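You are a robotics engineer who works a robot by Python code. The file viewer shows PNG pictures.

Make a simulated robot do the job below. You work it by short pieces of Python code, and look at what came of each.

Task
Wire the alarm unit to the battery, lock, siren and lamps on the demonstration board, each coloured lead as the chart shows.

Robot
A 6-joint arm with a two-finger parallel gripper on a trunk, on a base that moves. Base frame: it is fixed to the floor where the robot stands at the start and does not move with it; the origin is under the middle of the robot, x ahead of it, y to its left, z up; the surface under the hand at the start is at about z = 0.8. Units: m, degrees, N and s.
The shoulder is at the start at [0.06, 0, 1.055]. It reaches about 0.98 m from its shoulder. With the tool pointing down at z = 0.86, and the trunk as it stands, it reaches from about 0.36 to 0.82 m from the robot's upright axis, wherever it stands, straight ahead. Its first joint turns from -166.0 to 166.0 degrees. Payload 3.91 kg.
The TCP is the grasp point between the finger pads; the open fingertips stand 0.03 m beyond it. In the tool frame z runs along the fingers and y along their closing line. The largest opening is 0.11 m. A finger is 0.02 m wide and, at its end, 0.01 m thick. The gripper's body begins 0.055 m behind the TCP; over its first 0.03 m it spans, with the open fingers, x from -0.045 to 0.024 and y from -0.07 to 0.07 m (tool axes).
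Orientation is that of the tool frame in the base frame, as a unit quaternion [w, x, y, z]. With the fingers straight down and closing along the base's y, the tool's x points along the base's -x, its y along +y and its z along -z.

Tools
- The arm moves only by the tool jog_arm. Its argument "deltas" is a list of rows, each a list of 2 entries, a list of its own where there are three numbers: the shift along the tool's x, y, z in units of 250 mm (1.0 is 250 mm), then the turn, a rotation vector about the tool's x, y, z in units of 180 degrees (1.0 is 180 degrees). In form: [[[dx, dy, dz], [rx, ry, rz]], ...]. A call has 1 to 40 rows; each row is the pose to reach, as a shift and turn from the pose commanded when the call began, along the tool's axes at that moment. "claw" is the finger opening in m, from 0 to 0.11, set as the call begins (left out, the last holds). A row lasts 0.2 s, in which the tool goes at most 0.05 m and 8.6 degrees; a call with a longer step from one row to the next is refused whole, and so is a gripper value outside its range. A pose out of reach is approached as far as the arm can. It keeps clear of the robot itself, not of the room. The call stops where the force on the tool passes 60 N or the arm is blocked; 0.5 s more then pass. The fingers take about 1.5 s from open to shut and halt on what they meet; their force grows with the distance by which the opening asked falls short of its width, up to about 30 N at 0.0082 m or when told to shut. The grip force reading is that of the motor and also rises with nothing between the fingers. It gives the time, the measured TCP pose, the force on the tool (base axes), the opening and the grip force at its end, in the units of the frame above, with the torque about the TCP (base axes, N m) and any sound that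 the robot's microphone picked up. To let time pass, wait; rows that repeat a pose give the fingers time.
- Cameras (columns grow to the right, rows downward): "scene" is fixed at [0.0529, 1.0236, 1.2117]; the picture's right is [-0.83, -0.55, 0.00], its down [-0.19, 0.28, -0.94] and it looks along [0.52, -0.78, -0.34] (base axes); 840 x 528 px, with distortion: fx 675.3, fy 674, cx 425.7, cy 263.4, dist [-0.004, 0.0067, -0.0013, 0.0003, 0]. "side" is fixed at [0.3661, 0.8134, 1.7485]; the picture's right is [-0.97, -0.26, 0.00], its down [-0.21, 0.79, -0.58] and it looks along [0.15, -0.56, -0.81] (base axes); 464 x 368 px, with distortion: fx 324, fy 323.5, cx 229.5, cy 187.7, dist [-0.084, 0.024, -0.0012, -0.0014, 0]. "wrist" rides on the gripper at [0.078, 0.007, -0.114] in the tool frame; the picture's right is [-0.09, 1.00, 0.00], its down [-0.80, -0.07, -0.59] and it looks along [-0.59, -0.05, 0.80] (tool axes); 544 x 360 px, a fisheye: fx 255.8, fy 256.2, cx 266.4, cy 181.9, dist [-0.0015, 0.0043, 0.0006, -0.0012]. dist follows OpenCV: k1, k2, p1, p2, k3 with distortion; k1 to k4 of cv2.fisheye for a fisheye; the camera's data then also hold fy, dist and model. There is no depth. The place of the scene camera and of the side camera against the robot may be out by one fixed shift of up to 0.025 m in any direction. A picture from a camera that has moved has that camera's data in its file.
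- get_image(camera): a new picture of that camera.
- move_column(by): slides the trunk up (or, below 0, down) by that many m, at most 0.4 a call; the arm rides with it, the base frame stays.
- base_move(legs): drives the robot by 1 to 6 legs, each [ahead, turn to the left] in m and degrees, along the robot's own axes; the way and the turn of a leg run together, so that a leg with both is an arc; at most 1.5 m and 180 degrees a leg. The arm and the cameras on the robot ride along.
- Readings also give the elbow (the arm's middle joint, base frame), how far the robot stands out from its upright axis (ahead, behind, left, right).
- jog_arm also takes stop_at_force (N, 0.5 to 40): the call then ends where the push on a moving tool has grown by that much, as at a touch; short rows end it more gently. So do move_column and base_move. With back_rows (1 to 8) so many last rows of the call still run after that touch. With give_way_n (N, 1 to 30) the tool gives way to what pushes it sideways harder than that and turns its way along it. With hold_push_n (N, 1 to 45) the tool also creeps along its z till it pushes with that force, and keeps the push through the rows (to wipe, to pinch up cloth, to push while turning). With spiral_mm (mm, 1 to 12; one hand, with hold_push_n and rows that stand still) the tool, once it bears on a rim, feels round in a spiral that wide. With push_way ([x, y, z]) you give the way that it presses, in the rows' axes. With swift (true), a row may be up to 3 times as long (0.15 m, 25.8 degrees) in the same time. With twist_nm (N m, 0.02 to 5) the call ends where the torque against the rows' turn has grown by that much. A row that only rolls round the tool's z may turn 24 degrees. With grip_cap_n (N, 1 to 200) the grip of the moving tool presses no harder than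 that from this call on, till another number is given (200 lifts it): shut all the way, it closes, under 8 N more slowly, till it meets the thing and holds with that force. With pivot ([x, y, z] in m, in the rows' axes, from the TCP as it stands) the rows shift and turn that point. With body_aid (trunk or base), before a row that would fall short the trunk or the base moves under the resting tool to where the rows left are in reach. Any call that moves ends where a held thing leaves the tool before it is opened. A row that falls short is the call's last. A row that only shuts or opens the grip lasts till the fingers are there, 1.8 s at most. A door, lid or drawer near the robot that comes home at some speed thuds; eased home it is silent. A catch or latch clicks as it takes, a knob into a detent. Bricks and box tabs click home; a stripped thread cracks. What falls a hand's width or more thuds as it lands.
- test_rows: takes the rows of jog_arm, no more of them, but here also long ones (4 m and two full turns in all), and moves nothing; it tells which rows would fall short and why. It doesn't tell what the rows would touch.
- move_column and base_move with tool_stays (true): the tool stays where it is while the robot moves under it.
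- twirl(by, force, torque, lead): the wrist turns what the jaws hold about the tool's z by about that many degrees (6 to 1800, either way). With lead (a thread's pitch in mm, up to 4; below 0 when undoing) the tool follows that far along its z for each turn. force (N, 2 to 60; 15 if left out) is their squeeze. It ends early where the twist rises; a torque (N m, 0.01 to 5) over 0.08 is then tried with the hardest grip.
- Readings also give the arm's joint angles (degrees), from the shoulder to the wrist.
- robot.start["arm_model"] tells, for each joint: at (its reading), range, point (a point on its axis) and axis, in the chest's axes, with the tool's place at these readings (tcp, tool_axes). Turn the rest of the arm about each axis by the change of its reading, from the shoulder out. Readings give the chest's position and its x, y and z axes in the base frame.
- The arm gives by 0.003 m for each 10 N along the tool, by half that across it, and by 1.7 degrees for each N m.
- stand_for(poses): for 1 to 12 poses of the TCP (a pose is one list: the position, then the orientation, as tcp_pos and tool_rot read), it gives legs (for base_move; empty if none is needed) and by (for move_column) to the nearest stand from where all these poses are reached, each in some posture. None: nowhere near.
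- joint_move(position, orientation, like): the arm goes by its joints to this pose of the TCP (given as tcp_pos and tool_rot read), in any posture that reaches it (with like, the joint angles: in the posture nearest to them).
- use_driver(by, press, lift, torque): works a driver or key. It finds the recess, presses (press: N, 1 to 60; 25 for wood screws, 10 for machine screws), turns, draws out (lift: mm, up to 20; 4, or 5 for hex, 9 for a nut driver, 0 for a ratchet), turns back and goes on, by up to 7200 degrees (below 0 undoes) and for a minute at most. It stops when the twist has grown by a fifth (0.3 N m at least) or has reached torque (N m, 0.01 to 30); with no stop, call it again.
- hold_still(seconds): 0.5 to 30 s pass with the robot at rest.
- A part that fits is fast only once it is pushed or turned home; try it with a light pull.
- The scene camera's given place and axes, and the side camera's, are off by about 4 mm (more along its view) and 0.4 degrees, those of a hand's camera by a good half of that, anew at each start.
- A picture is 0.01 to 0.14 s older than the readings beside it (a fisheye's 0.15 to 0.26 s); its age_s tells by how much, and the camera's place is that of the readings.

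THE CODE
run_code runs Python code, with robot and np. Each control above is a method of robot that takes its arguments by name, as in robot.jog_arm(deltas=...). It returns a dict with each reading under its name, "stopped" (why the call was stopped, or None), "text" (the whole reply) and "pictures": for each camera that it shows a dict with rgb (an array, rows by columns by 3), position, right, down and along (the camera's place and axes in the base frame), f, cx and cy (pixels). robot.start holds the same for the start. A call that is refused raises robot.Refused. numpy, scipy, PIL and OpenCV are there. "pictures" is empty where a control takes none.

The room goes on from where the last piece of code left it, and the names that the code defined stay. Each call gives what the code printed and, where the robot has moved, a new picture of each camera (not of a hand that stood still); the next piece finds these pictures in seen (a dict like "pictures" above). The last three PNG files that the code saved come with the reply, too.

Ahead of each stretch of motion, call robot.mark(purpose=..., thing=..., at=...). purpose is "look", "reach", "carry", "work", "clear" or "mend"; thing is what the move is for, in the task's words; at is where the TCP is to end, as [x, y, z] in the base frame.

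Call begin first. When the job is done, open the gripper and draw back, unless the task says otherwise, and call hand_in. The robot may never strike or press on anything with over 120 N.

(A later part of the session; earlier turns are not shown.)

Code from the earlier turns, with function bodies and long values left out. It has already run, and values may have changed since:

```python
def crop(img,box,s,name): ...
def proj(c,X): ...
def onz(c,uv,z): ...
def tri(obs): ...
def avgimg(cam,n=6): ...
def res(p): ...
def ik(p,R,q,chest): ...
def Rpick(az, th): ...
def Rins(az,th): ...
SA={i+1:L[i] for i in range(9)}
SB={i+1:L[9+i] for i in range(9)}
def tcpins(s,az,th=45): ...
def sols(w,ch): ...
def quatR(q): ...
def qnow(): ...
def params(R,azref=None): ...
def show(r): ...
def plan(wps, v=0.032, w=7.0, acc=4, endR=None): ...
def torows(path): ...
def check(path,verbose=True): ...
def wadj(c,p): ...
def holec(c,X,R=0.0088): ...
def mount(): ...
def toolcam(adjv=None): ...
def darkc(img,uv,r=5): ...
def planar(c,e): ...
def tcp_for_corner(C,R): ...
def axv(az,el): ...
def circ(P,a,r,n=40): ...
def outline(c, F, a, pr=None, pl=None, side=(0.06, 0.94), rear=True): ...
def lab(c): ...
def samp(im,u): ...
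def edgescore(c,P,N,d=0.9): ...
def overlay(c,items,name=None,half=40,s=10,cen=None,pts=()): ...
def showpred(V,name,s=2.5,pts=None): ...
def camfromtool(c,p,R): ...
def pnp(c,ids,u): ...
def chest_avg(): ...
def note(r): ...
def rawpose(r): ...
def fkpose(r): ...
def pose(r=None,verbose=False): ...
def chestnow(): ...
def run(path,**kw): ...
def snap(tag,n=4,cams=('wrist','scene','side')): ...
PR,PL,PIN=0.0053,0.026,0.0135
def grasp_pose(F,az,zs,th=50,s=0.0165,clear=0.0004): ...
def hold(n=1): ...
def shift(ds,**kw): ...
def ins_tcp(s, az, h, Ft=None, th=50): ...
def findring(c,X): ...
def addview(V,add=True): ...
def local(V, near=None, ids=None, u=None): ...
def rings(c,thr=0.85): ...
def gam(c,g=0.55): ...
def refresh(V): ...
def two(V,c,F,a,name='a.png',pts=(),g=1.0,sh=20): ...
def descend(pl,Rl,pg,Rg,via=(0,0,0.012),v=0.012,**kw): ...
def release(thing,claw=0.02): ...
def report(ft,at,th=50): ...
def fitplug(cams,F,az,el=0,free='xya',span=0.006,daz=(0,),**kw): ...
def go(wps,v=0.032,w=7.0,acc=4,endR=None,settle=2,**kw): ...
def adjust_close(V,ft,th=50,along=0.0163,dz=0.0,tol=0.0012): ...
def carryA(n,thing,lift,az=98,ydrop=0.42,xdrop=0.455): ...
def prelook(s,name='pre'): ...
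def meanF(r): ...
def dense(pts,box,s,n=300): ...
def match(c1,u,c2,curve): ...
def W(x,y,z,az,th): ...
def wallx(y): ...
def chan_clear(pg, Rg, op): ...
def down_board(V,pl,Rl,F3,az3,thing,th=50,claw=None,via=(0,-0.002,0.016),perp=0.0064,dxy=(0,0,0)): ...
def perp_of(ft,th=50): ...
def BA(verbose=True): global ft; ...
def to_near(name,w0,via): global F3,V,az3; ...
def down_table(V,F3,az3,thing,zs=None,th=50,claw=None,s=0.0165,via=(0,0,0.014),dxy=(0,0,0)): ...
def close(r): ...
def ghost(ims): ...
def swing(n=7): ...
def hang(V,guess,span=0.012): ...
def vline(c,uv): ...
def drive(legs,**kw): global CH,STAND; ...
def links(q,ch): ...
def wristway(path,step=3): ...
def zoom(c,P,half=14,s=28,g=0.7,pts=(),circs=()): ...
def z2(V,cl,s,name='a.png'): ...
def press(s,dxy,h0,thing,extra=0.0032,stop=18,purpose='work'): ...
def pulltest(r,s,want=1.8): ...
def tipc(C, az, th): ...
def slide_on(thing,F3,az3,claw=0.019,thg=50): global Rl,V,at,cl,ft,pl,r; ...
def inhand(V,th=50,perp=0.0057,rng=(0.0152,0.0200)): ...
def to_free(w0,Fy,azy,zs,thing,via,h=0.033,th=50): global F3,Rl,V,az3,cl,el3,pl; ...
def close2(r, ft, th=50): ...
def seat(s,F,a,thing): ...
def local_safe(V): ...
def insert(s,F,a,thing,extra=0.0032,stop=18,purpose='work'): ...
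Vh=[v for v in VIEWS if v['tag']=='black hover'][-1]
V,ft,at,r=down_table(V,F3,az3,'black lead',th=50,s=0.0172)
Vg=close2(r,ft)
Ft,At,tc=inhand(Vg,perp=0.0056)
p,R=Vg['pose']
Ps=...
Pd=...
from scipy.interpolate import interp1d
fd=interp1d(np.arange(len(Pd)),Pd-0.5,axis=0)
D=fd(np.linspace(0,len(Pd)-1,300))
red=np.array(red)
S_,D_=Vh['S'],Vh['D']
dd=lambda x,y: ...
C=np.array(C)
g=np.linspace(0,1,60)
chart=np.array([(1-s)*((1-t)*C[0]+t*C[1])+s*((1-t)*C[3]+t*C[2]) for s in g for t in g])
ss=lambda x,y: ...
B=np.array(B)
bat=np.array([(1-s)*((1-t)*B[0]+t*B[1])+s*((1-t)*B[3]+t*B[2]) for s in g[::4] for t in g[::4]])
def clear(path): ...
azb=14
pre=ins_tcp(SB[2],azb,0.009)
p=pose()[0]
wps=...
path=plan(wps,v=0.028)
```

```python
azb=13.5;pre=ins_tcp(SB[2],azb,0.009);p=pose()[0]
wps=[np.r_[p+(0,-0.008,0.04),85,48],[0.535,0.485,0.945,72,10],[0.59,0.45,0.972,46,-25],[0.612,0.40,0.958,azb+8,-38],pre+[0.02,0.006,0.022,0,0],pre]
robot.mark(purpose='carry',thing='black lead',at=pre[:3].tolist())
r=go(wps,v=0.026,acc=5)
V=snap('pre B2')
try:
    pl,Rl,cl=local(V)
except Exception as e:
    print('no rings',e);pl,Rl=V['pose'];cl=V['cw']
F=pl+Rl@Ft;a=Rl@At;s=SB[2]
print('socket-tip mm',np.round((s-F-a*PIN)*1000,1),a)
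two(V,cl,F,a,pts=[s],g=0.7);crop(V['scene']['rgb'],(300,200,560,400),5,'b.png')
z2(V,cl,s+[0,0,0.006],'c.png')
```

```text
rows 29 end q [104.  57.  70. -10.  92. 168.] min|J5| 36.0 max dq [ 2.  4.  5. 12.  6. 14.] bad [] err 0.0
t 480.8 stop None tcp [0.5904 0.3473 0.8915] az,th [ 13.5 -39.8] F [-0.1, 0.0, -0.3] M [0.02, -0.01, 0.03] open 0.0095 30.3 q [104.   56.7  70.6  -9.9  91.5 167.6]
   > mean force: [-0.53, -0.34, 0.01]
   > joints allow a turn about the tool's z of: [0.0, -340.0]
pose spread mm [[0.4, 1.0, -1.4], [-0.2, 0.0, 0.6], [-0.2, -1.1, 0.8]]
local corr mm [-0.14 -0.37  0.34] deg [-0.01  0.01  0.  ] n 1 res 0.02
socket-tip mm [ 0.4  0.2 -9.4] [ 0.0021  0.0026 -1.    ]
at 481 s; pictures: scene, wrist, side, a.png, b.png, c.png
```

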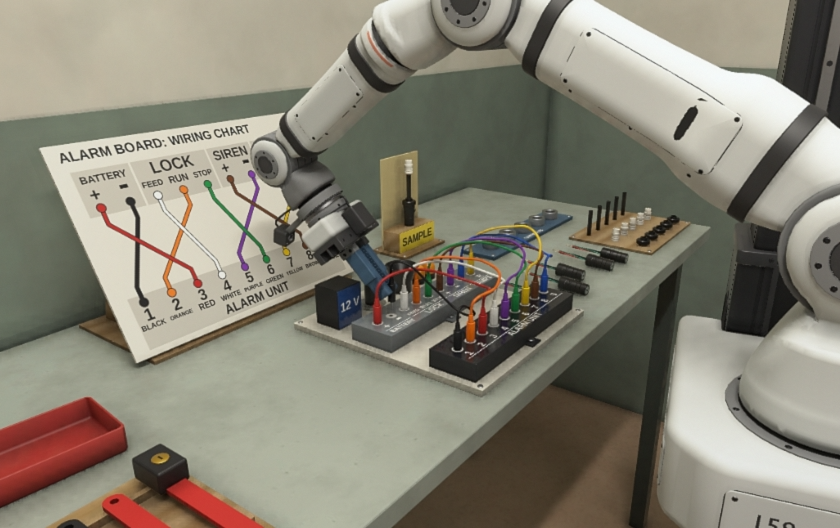

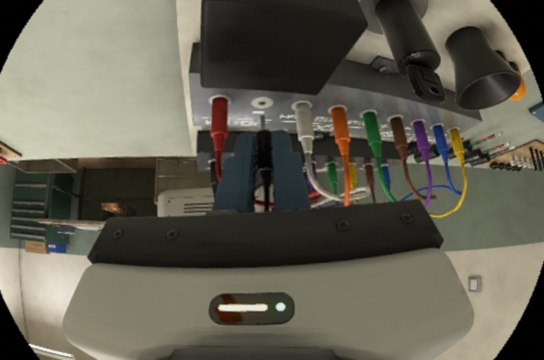

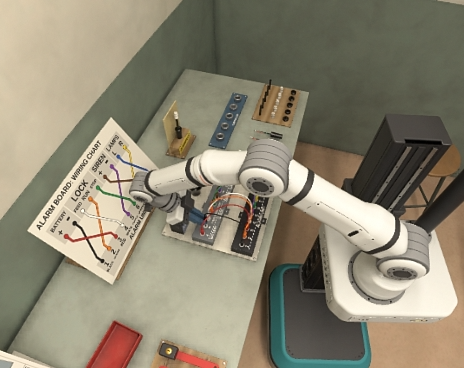

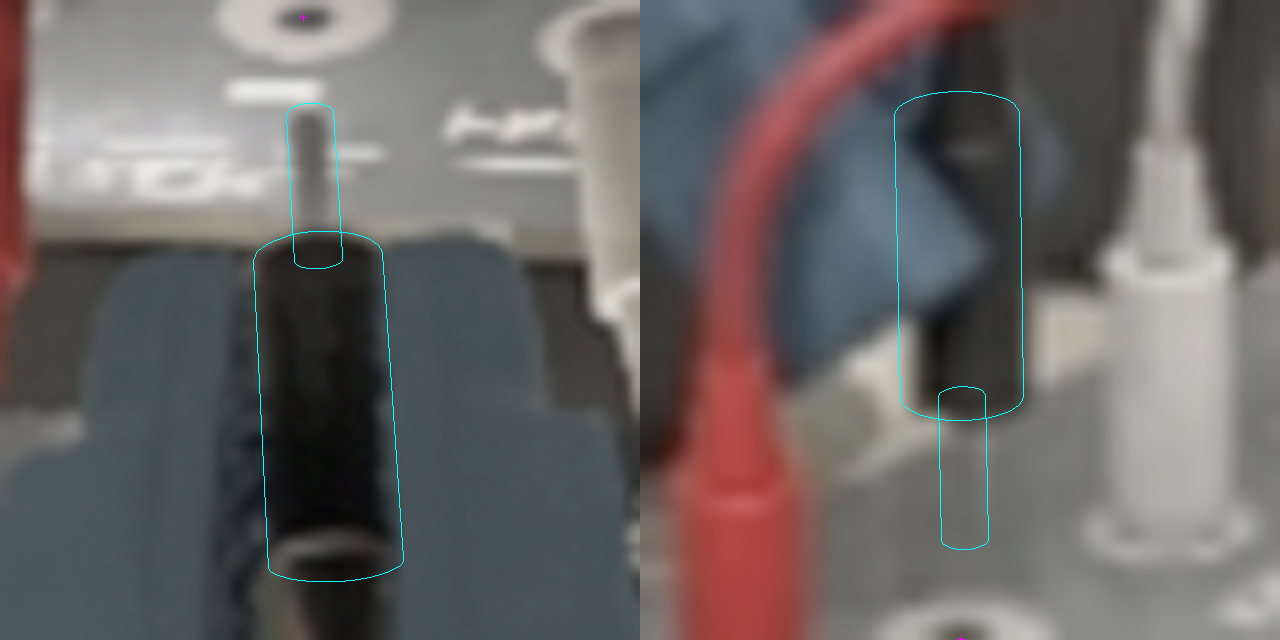

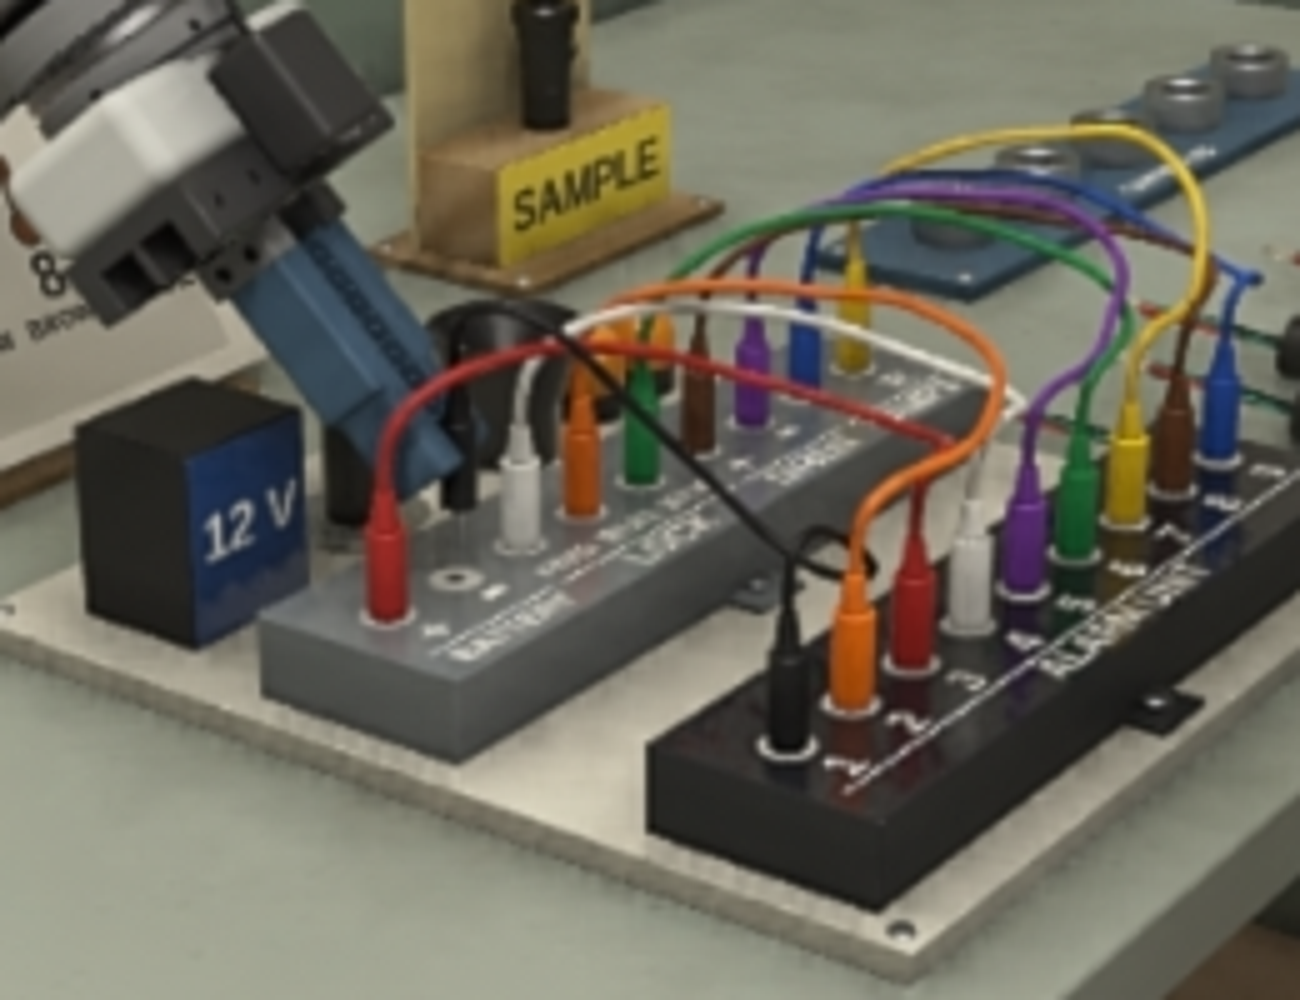

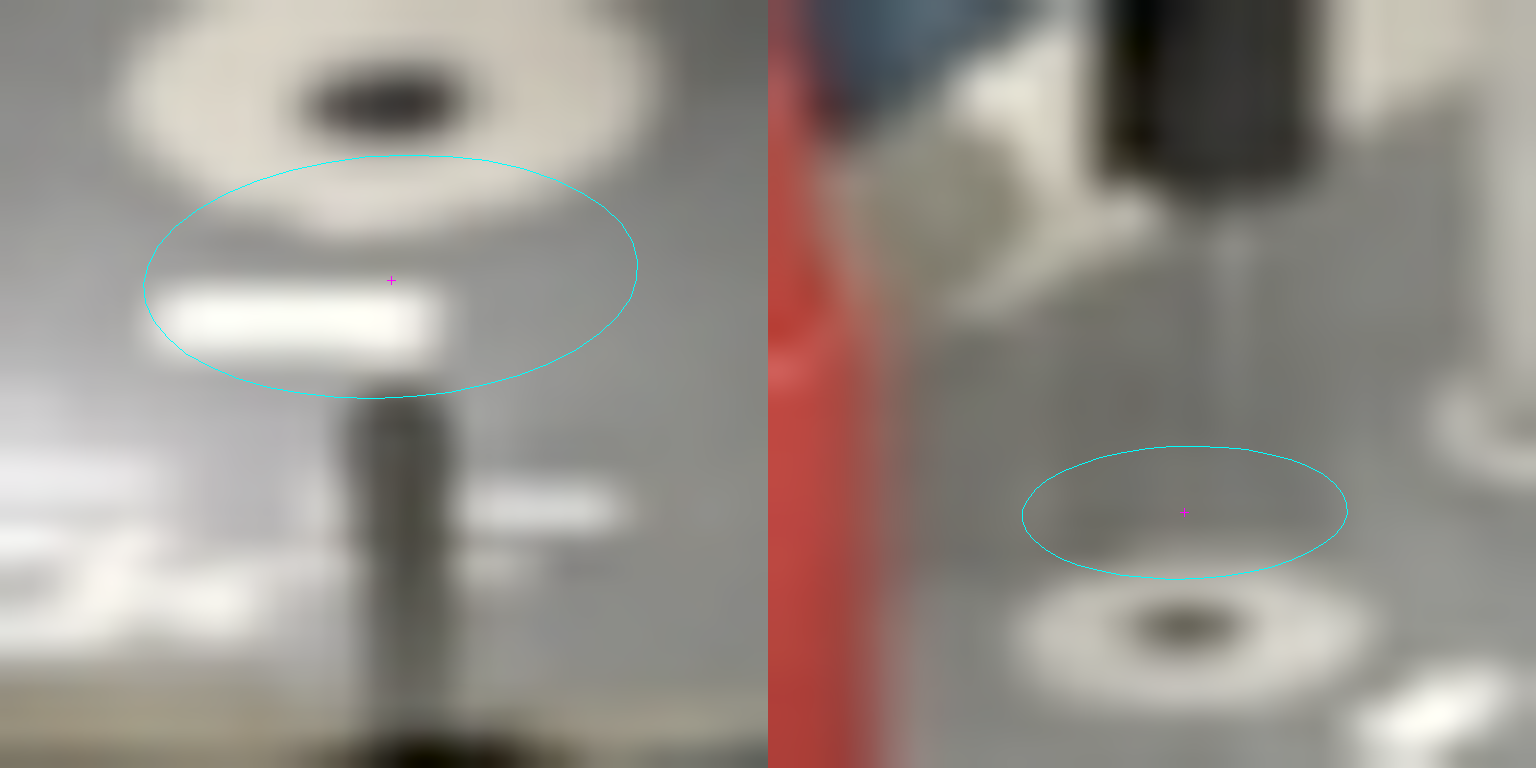

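```python
V=snap('pre B2b',n=10,cams=('wrist','scene'));pl,Rl,cl=local(V);F=pl+Rl@Ft;a=Rl@At
from scipy.ndimage import map_coordinates
g=V['scene']['rgb'].astype(float).mean(2);rt=np.array([-0.83,-0.55,0]);rt/=np.linalg.norm(rt)
ts=np.arange(-0.009,0.00901,0.0001)
def prof(c):
    u=proj(V['S'],c[None]+ts[:,None]*rt[None]);return map_coordinates(g,[u[:,1],u[:,0]],order=3)
for h in (0.001,0.002,0.003,0.004,0.006):
    pr=prof(F-a*h);d=np.gradient(pr);l=ts[:70][np.argmin(d[:70])];r_=ts[110:][np.argmax(d[110:])];print('body',h,round(l*1000,1),round(r_*1000,1),'centre',round((l+r_)*500,2))
pr=prof(SB[2]);print('hole',ts[60:120][np.argmin(pr[60:120])]*1000)
for k in (3,):
    for h in (0.008,0.012,0.018):
        pr=prof(SB[k]+[0,0,h]);d=np.gradient(pr);l=ts[:70][np.argmax(d[:70])];r_=ts[110:][np.argmin(d[110:])];print('white',h,round(l*1000,1),round(r_*1000,1),'centre',round((l+r_)*500,2))
print(F+a*PIN-SB[2])
rayd=(F-cl['position']);rayd/=np.linalg.norm(rayd);print(rayd,rayd@rt)
# the seated plugs in the hand view give the depth too
for k in (1,3,4,5):
    o=fitplug([cl],SB[k].copy(),0,-89.9,free='xyz',span=0.002);print(k,np.round((o[0]-SB[k])*1000,1))
two(V,cl,F+rayd*0.0009,a,pts=[SB[2]],g=0.7)
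```

```text
pose spread mm [[0.4, 1.0, -1.4], [-0.2, 0.0, 0.6], [-0.2, -1.1, 0.8]]
local corr mm [-0.14 -0.37  0.34] deg [-0.01  0.01  0.  ] n 1 res 0.02
body 0.001 -4.3 5.9 centre 0.8
body 0.002 -4.3 6.0 centre 0.85
body 0.003 -4.2 6.1 centre 0.95
body 0.004 -4.2 6.1 centre 0.95
body 0.006 -4.0 6.2 centre 1.1
hole -0.20000000000005258
white 0.008 -5.0 5.6 centre 0.3
white 0.012 -5.0 5.7 centre 0.35
white 0.018 -2.1 5.7 centre 1.8
[-0.0004 -0.0002  0.0094]
[-0.8944 -0.1655 -0.4156] 0.836941748518453
1 [-2.9 -0.1 -1.9]
3 [ 0.3 -0.4  0.1]
4 [-0.6 -0.9 -0.2]
5 [ 0.1 -0.8  0.3]
at 481 s; pictures: a.png
```

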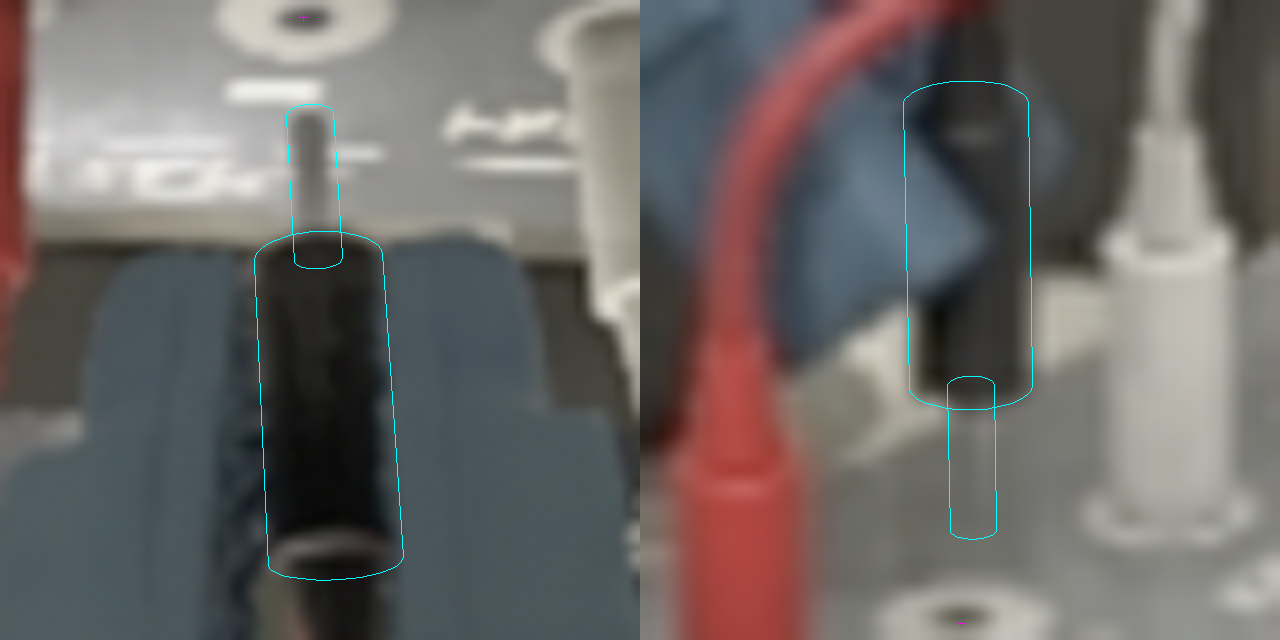

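```python
F2=F+rayd*0.0009*np.array([1,1,0.5])
r=seat(SB[2],F2,a,'black lead')
crop(avgimg('scene',4)['rgb'],(340,240,480,350),9,'b.png')
```

```text
t 483.2 stop None tcp [0.5911 0.3473 0.8685] az,th [ 13.6 -40.3] F [2.0, 1.4, 11.1] M [-0.03, 0.21, -0.02] open 0.0095 29.9 q [104.   59.3  69.6  -9.9  90.4 167.8]
   > mean force: [1.66, 1.01, 11.34]
   > joints allow a turn about the tool's z of: [0.0, -340.0]
   > heard: snap
pose spread mm [[0.5, 1.0, 0.1], [0.3, 0.0, -0.4], [-0.8, -1.0, 0.3]]
no rings
face-socket mm [ 0.2  0.1 -0.3]
t 484.3 stop None tcp [0.5912 0.3471 0.8693] az,th [ 13.6 -39.8] F [2.1, 2.8, 0.6] M [0.06, -0.03, 0.0] open 0.0095 29.5 q [104.   58.9  70.1  -9.8  89.9 167.8]
   > mean force: [1.84, 1.8, -0.03]
   > joints allow a turn about the tool's z of: [0.0, -340.0]
pose spread mm [[0.1, 1.1, -0.5], [-0.3, 0.5, -0.1], [0.2, -1.6, 0.6]]
no rings
at 484 s; pictures: scene, wrist, side, a.png, b.png
```

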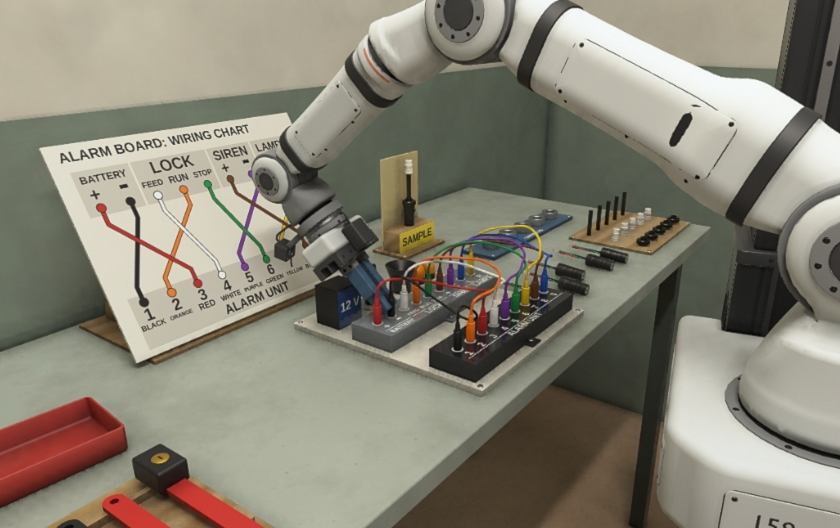

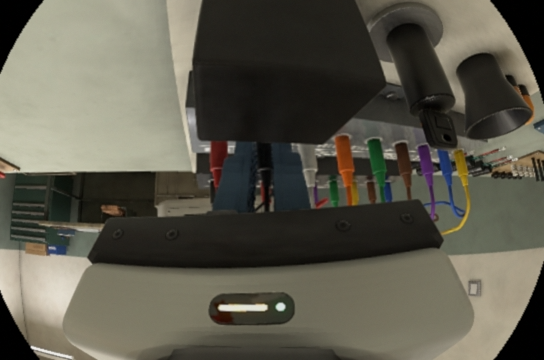

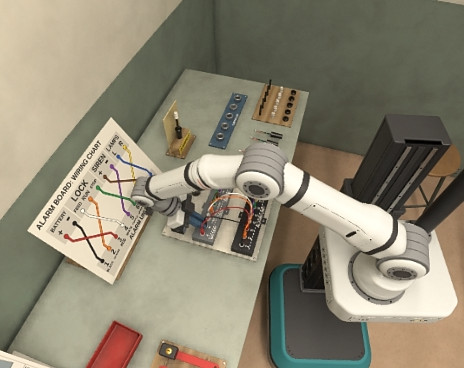

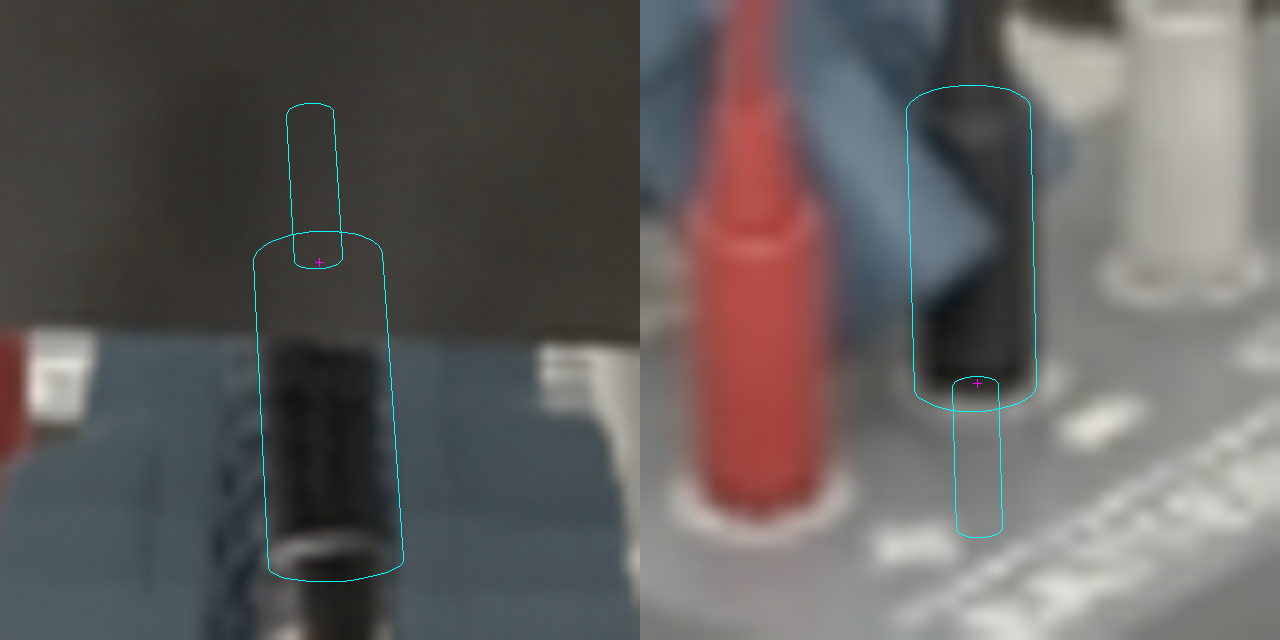

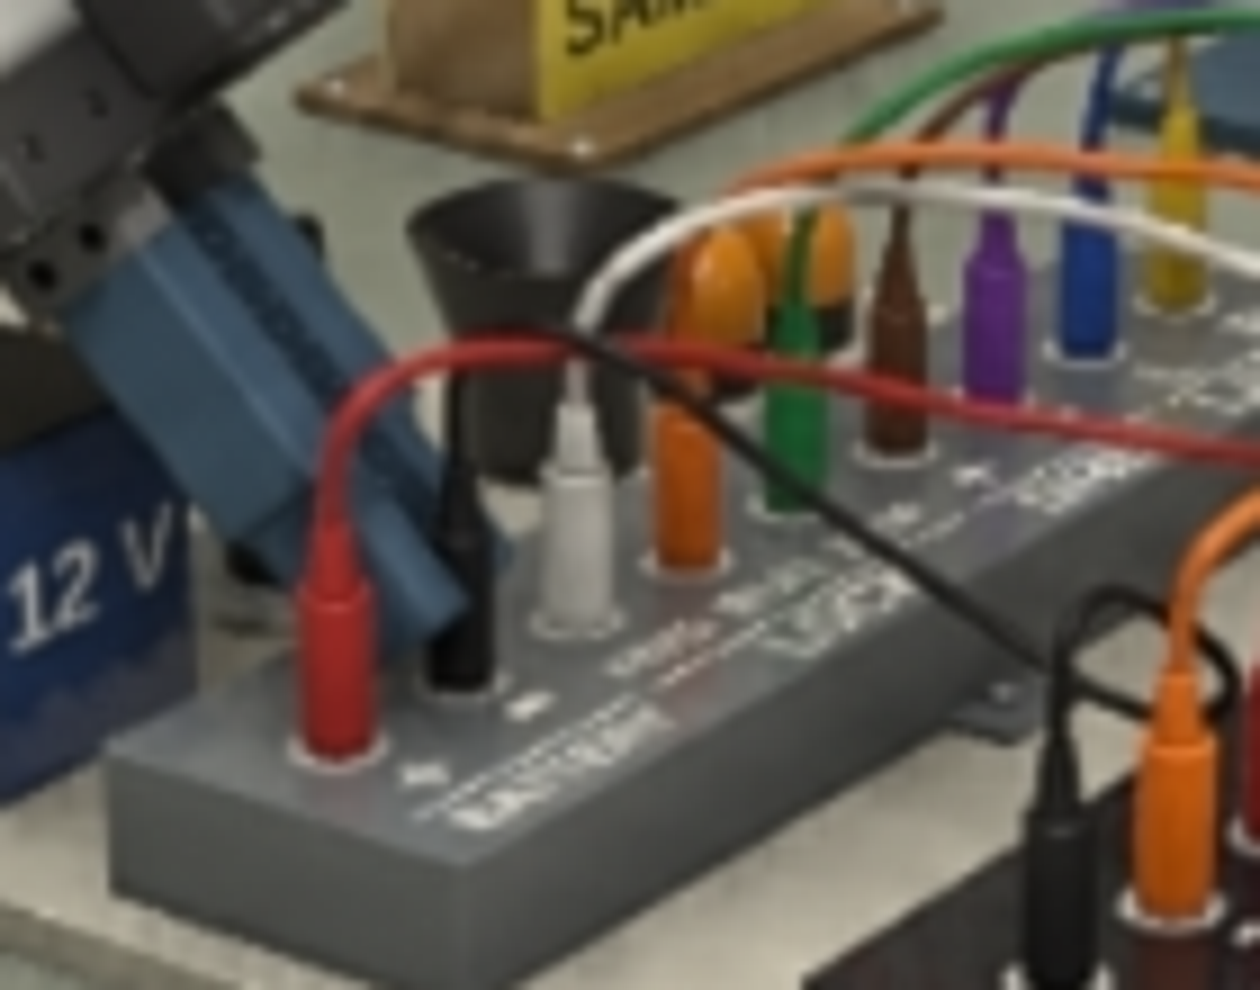

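```python
r=shift([[0,0,0.0008]]*4)
V=snap('pull B2',cams=('wrist','scene'));p,R=V['pose']
print('face-socket mm',np.round((p+R@Ft-SB[2])*1000,1))
two(V,V['cw'],SB[2],np.array([0,0,-1.]),pts=[SB[2]],g=0.7)
```

```text
t 485.2 stop None tcp [0.5913 0.3471 0.8693] az,th [ 13.4 -39.9] F [1.7, 1.8, -3.1] M [0.13, -0.13, -0.05] open 0.0095 30.0 q [104.   58.9  70.1  -9.8  89.9 167.9]
   > mean force: [2.18, 2.18, -2.39]
   > joints allow a turn about the tool's z of: [0.0, -340.0]
pose spread mm [[0.1, 1.1, -0.5], [-0.3, 0.6, -0.1], [0.2, -1.6, 0.6]]
face-socket mm [0.5 0.1 0.4]
at 485 s; pictures: scene, wrist, side, a.png
```

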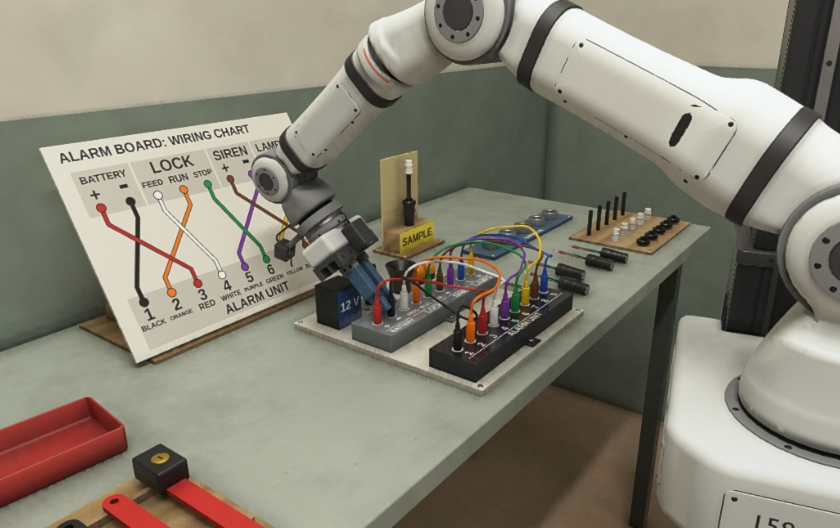

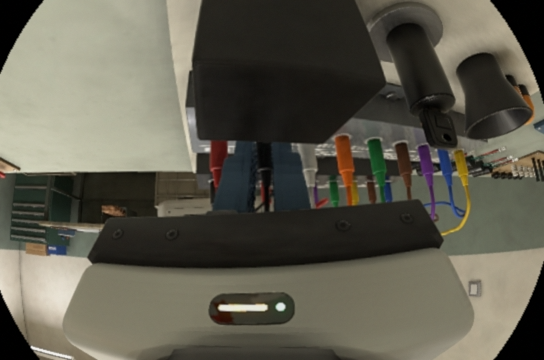

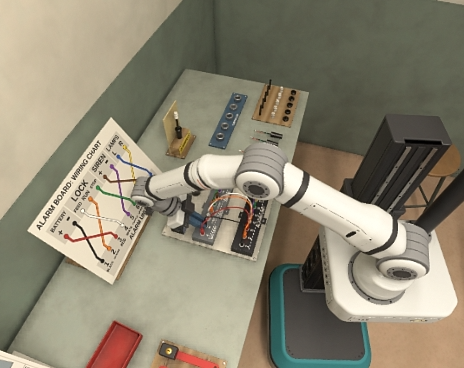

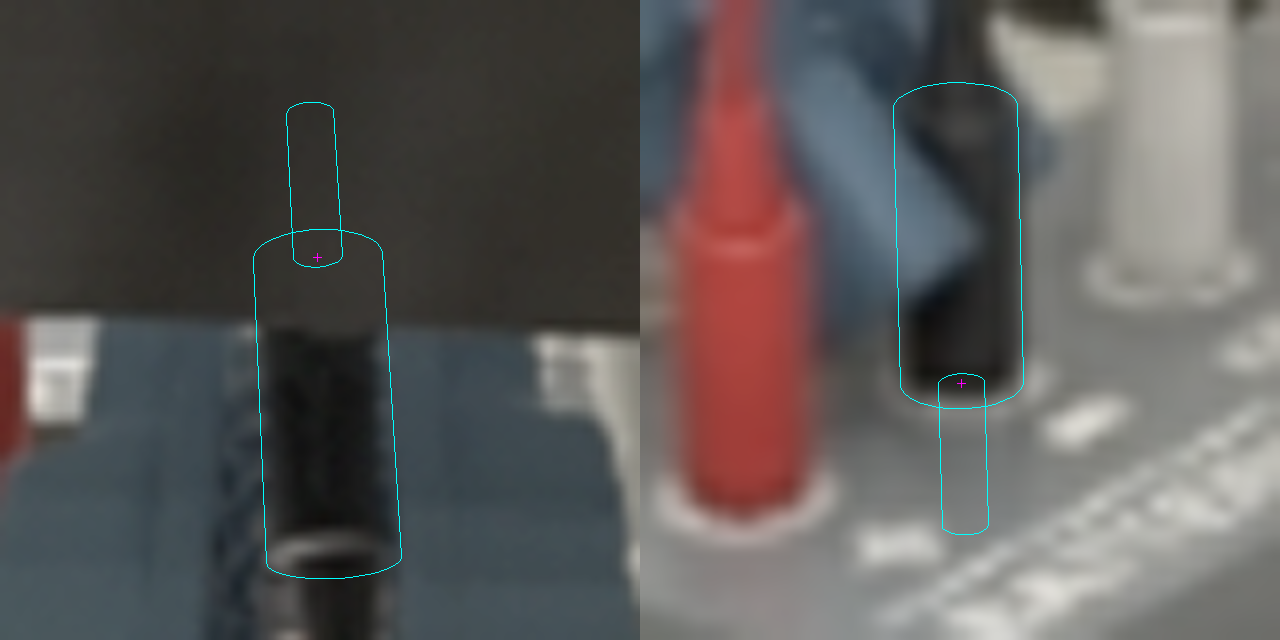

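```python
w0=release('black lead',claw=0.017);print(w0)
wps=[w0,[0.62,0.362,0.98,36,-24],[0.55,0.34,1.10,70,-5]]
path=plan(wps,v=0.03);assert check(path)
robot.mark(purpose='clear',thing='black lead',at=wps[-1][:3])
r=go(wps,v=0.03)
V=snap('final',n=8)
crop(V['scene']['rgb'],(290,205,600,400),5,'a.png')
crop(V['wrist']['rgb'],(120,0,420,220),5,'b.png')
```

```text
t 486.0 stop None tcp [0.5904 0.3468 0.8685] az,th [ 13.5 -40.3] F [-0.1, 0.5, 0.3] M [0.03, -0.02, 0.02] open 0.0168 0.0 q [104.   58.9  70.2  -9.9  90.1 168. ]
   > joints allow a turn about the tool's z of: [0.0, -340.0]
[  0.6218   0.3542   0.9066  13.4517 -38.2523]
rows 16 end q [107.  18.  97.  -5.  67. 107.] min|J5| 67.0 max dq [1. 4. 4. 2. 4. 7.] bad [] err 0.0
rows 18 end q [107.  18.  97.  -5.  67. 107.] min|J5| 67.0 max dq [1. 4. 4. 2. 4. 7.] bad [] err 0.0
t 489.7 stop None tcp [0.5497 0.3407 1.1017] az,th [70.  -5.1] F [1.2, 0.5, -0.7] M [0.0, -0.01, -0.01] open 0.0168 0.1 q [106.9  17.9  96.6  -5.3  66.9 107.2]
   > mean force: [0.01, -0.23, 0.06]
   > joints allow a turn about the tool's z of: [60.0, -280.0]
pose spread mm [[-0.0, 0.9, -0.7], [-0.5, 0.4, -0.2], [0.6, -1.3, 0.9]]
at 490 s; pictures: scene, wrist, side, a.png, b.png
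```

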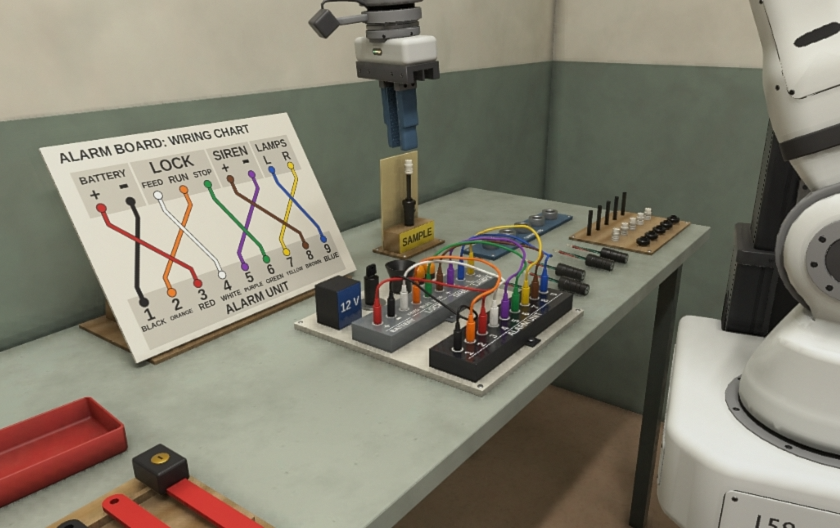

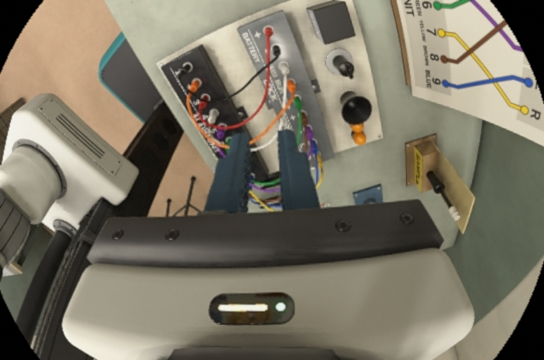

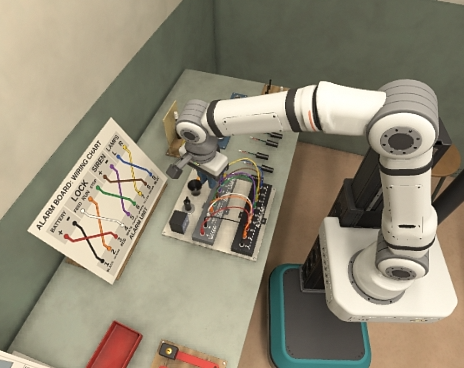

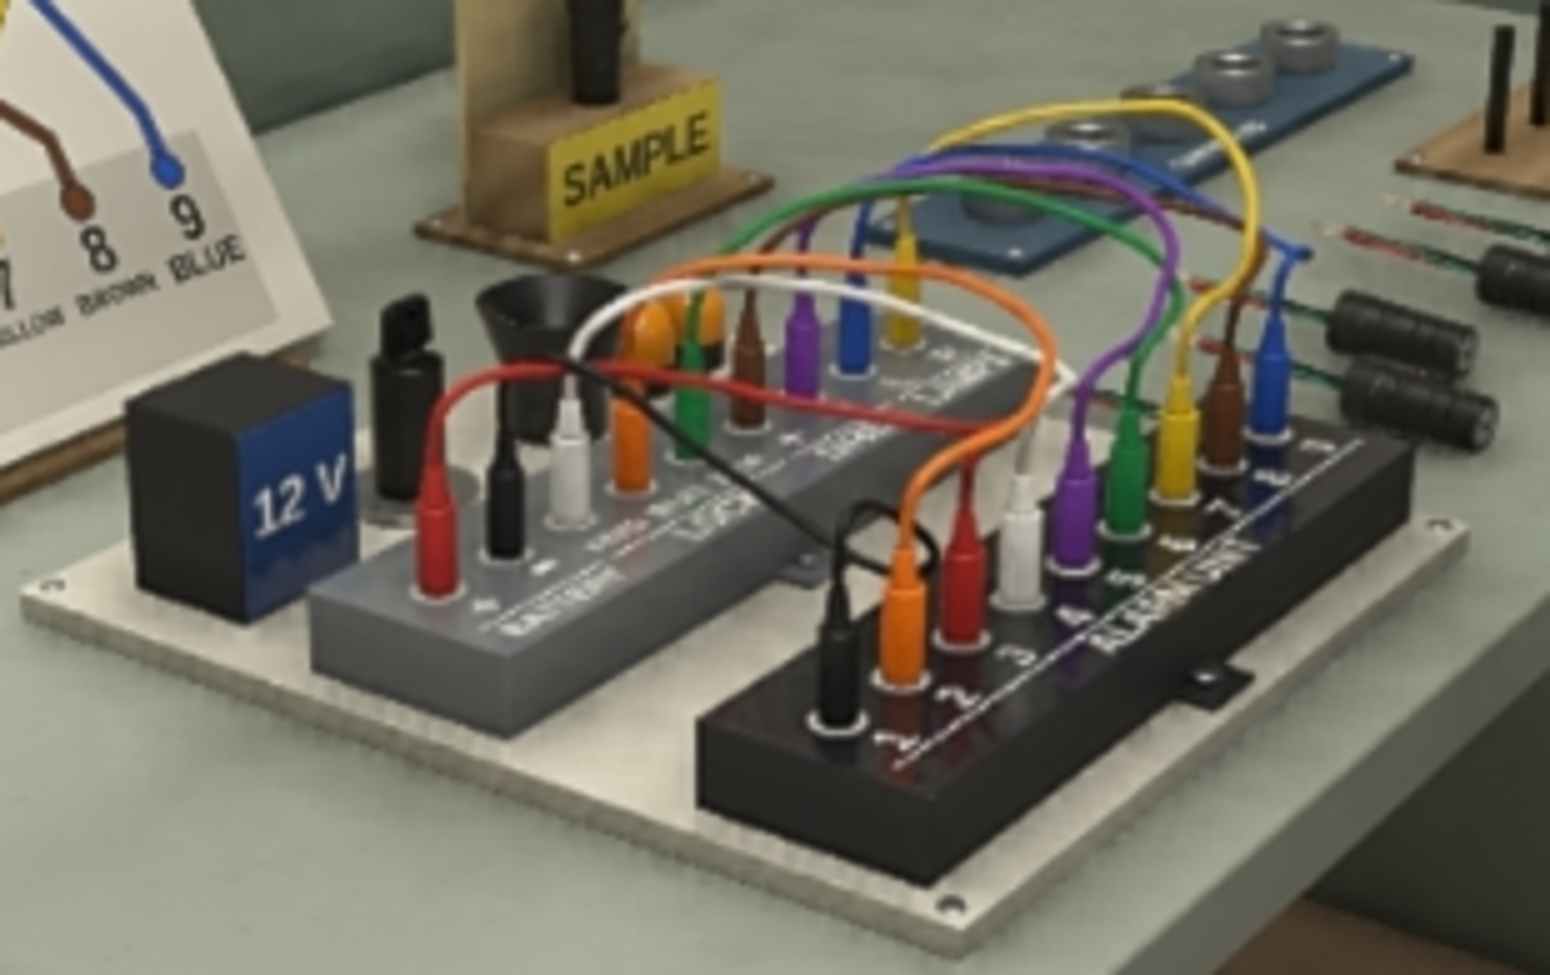

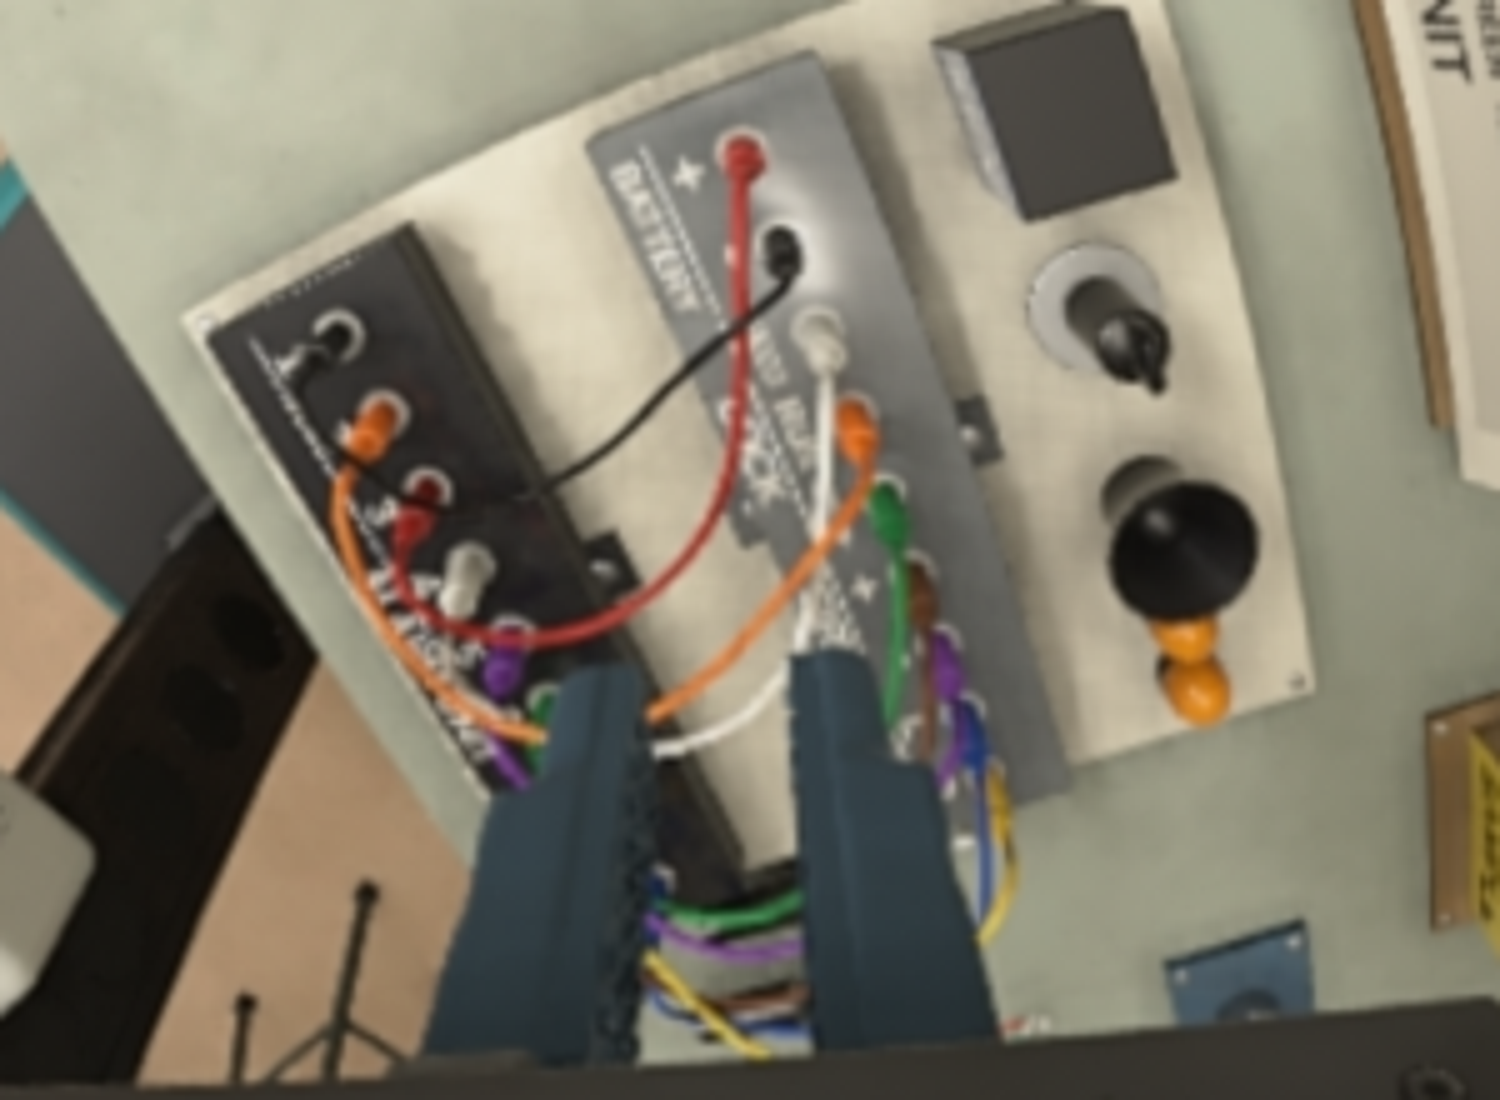

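```python
from PIL import Image,ImageDraw
img=V['scene']['rgb'].astype(np.uint8);k=12;tiles=[]
for row in (SB,SA):
    t=[]
    for i in range(1,10):
        s=row[i];c=proj(V['S'],(s+[0,0,0.014])[None])[0];x0,y0=int(c[0]-7),int(c[1]-20)
        im=Image.fromarray(img[y0:y0+40,x0:x0+14]).resize((14*k,40*k),Image.BICUBIC);d=ImageDraw.Draw(im)
        for h in (0,0.027):
            th=np.linspace(0,2*np.pi,24);u=(proj(V['S'],s+np.c_[0.0053*np.cos(th),0.0053*np.sin(th),0*th+h])+0.5-[x0,y0])*k
            d.line([tuple(q) for q in u],fill=(0,255,255))
        t.append(np.array(im))
    tiles.append(np.hstack(t))
Image.fromarray(np.vstack(tiles)).save('a.png')
s0=robot.start['pictures']
Image.fromarray(np.vstack([s0['scene']['rgb'],img]).astype(np.uint8)).save('b.png')
Image.fromarray(np.hstack([s0['side']['rgb'],V['side']['rgb']]).astype(np.uint8)).resize((464*3,int(368*1.5)),Image.BICUBIC).save('c.png')
```

```text
at 490 s; pictures: a.png, b.png, c.png
```

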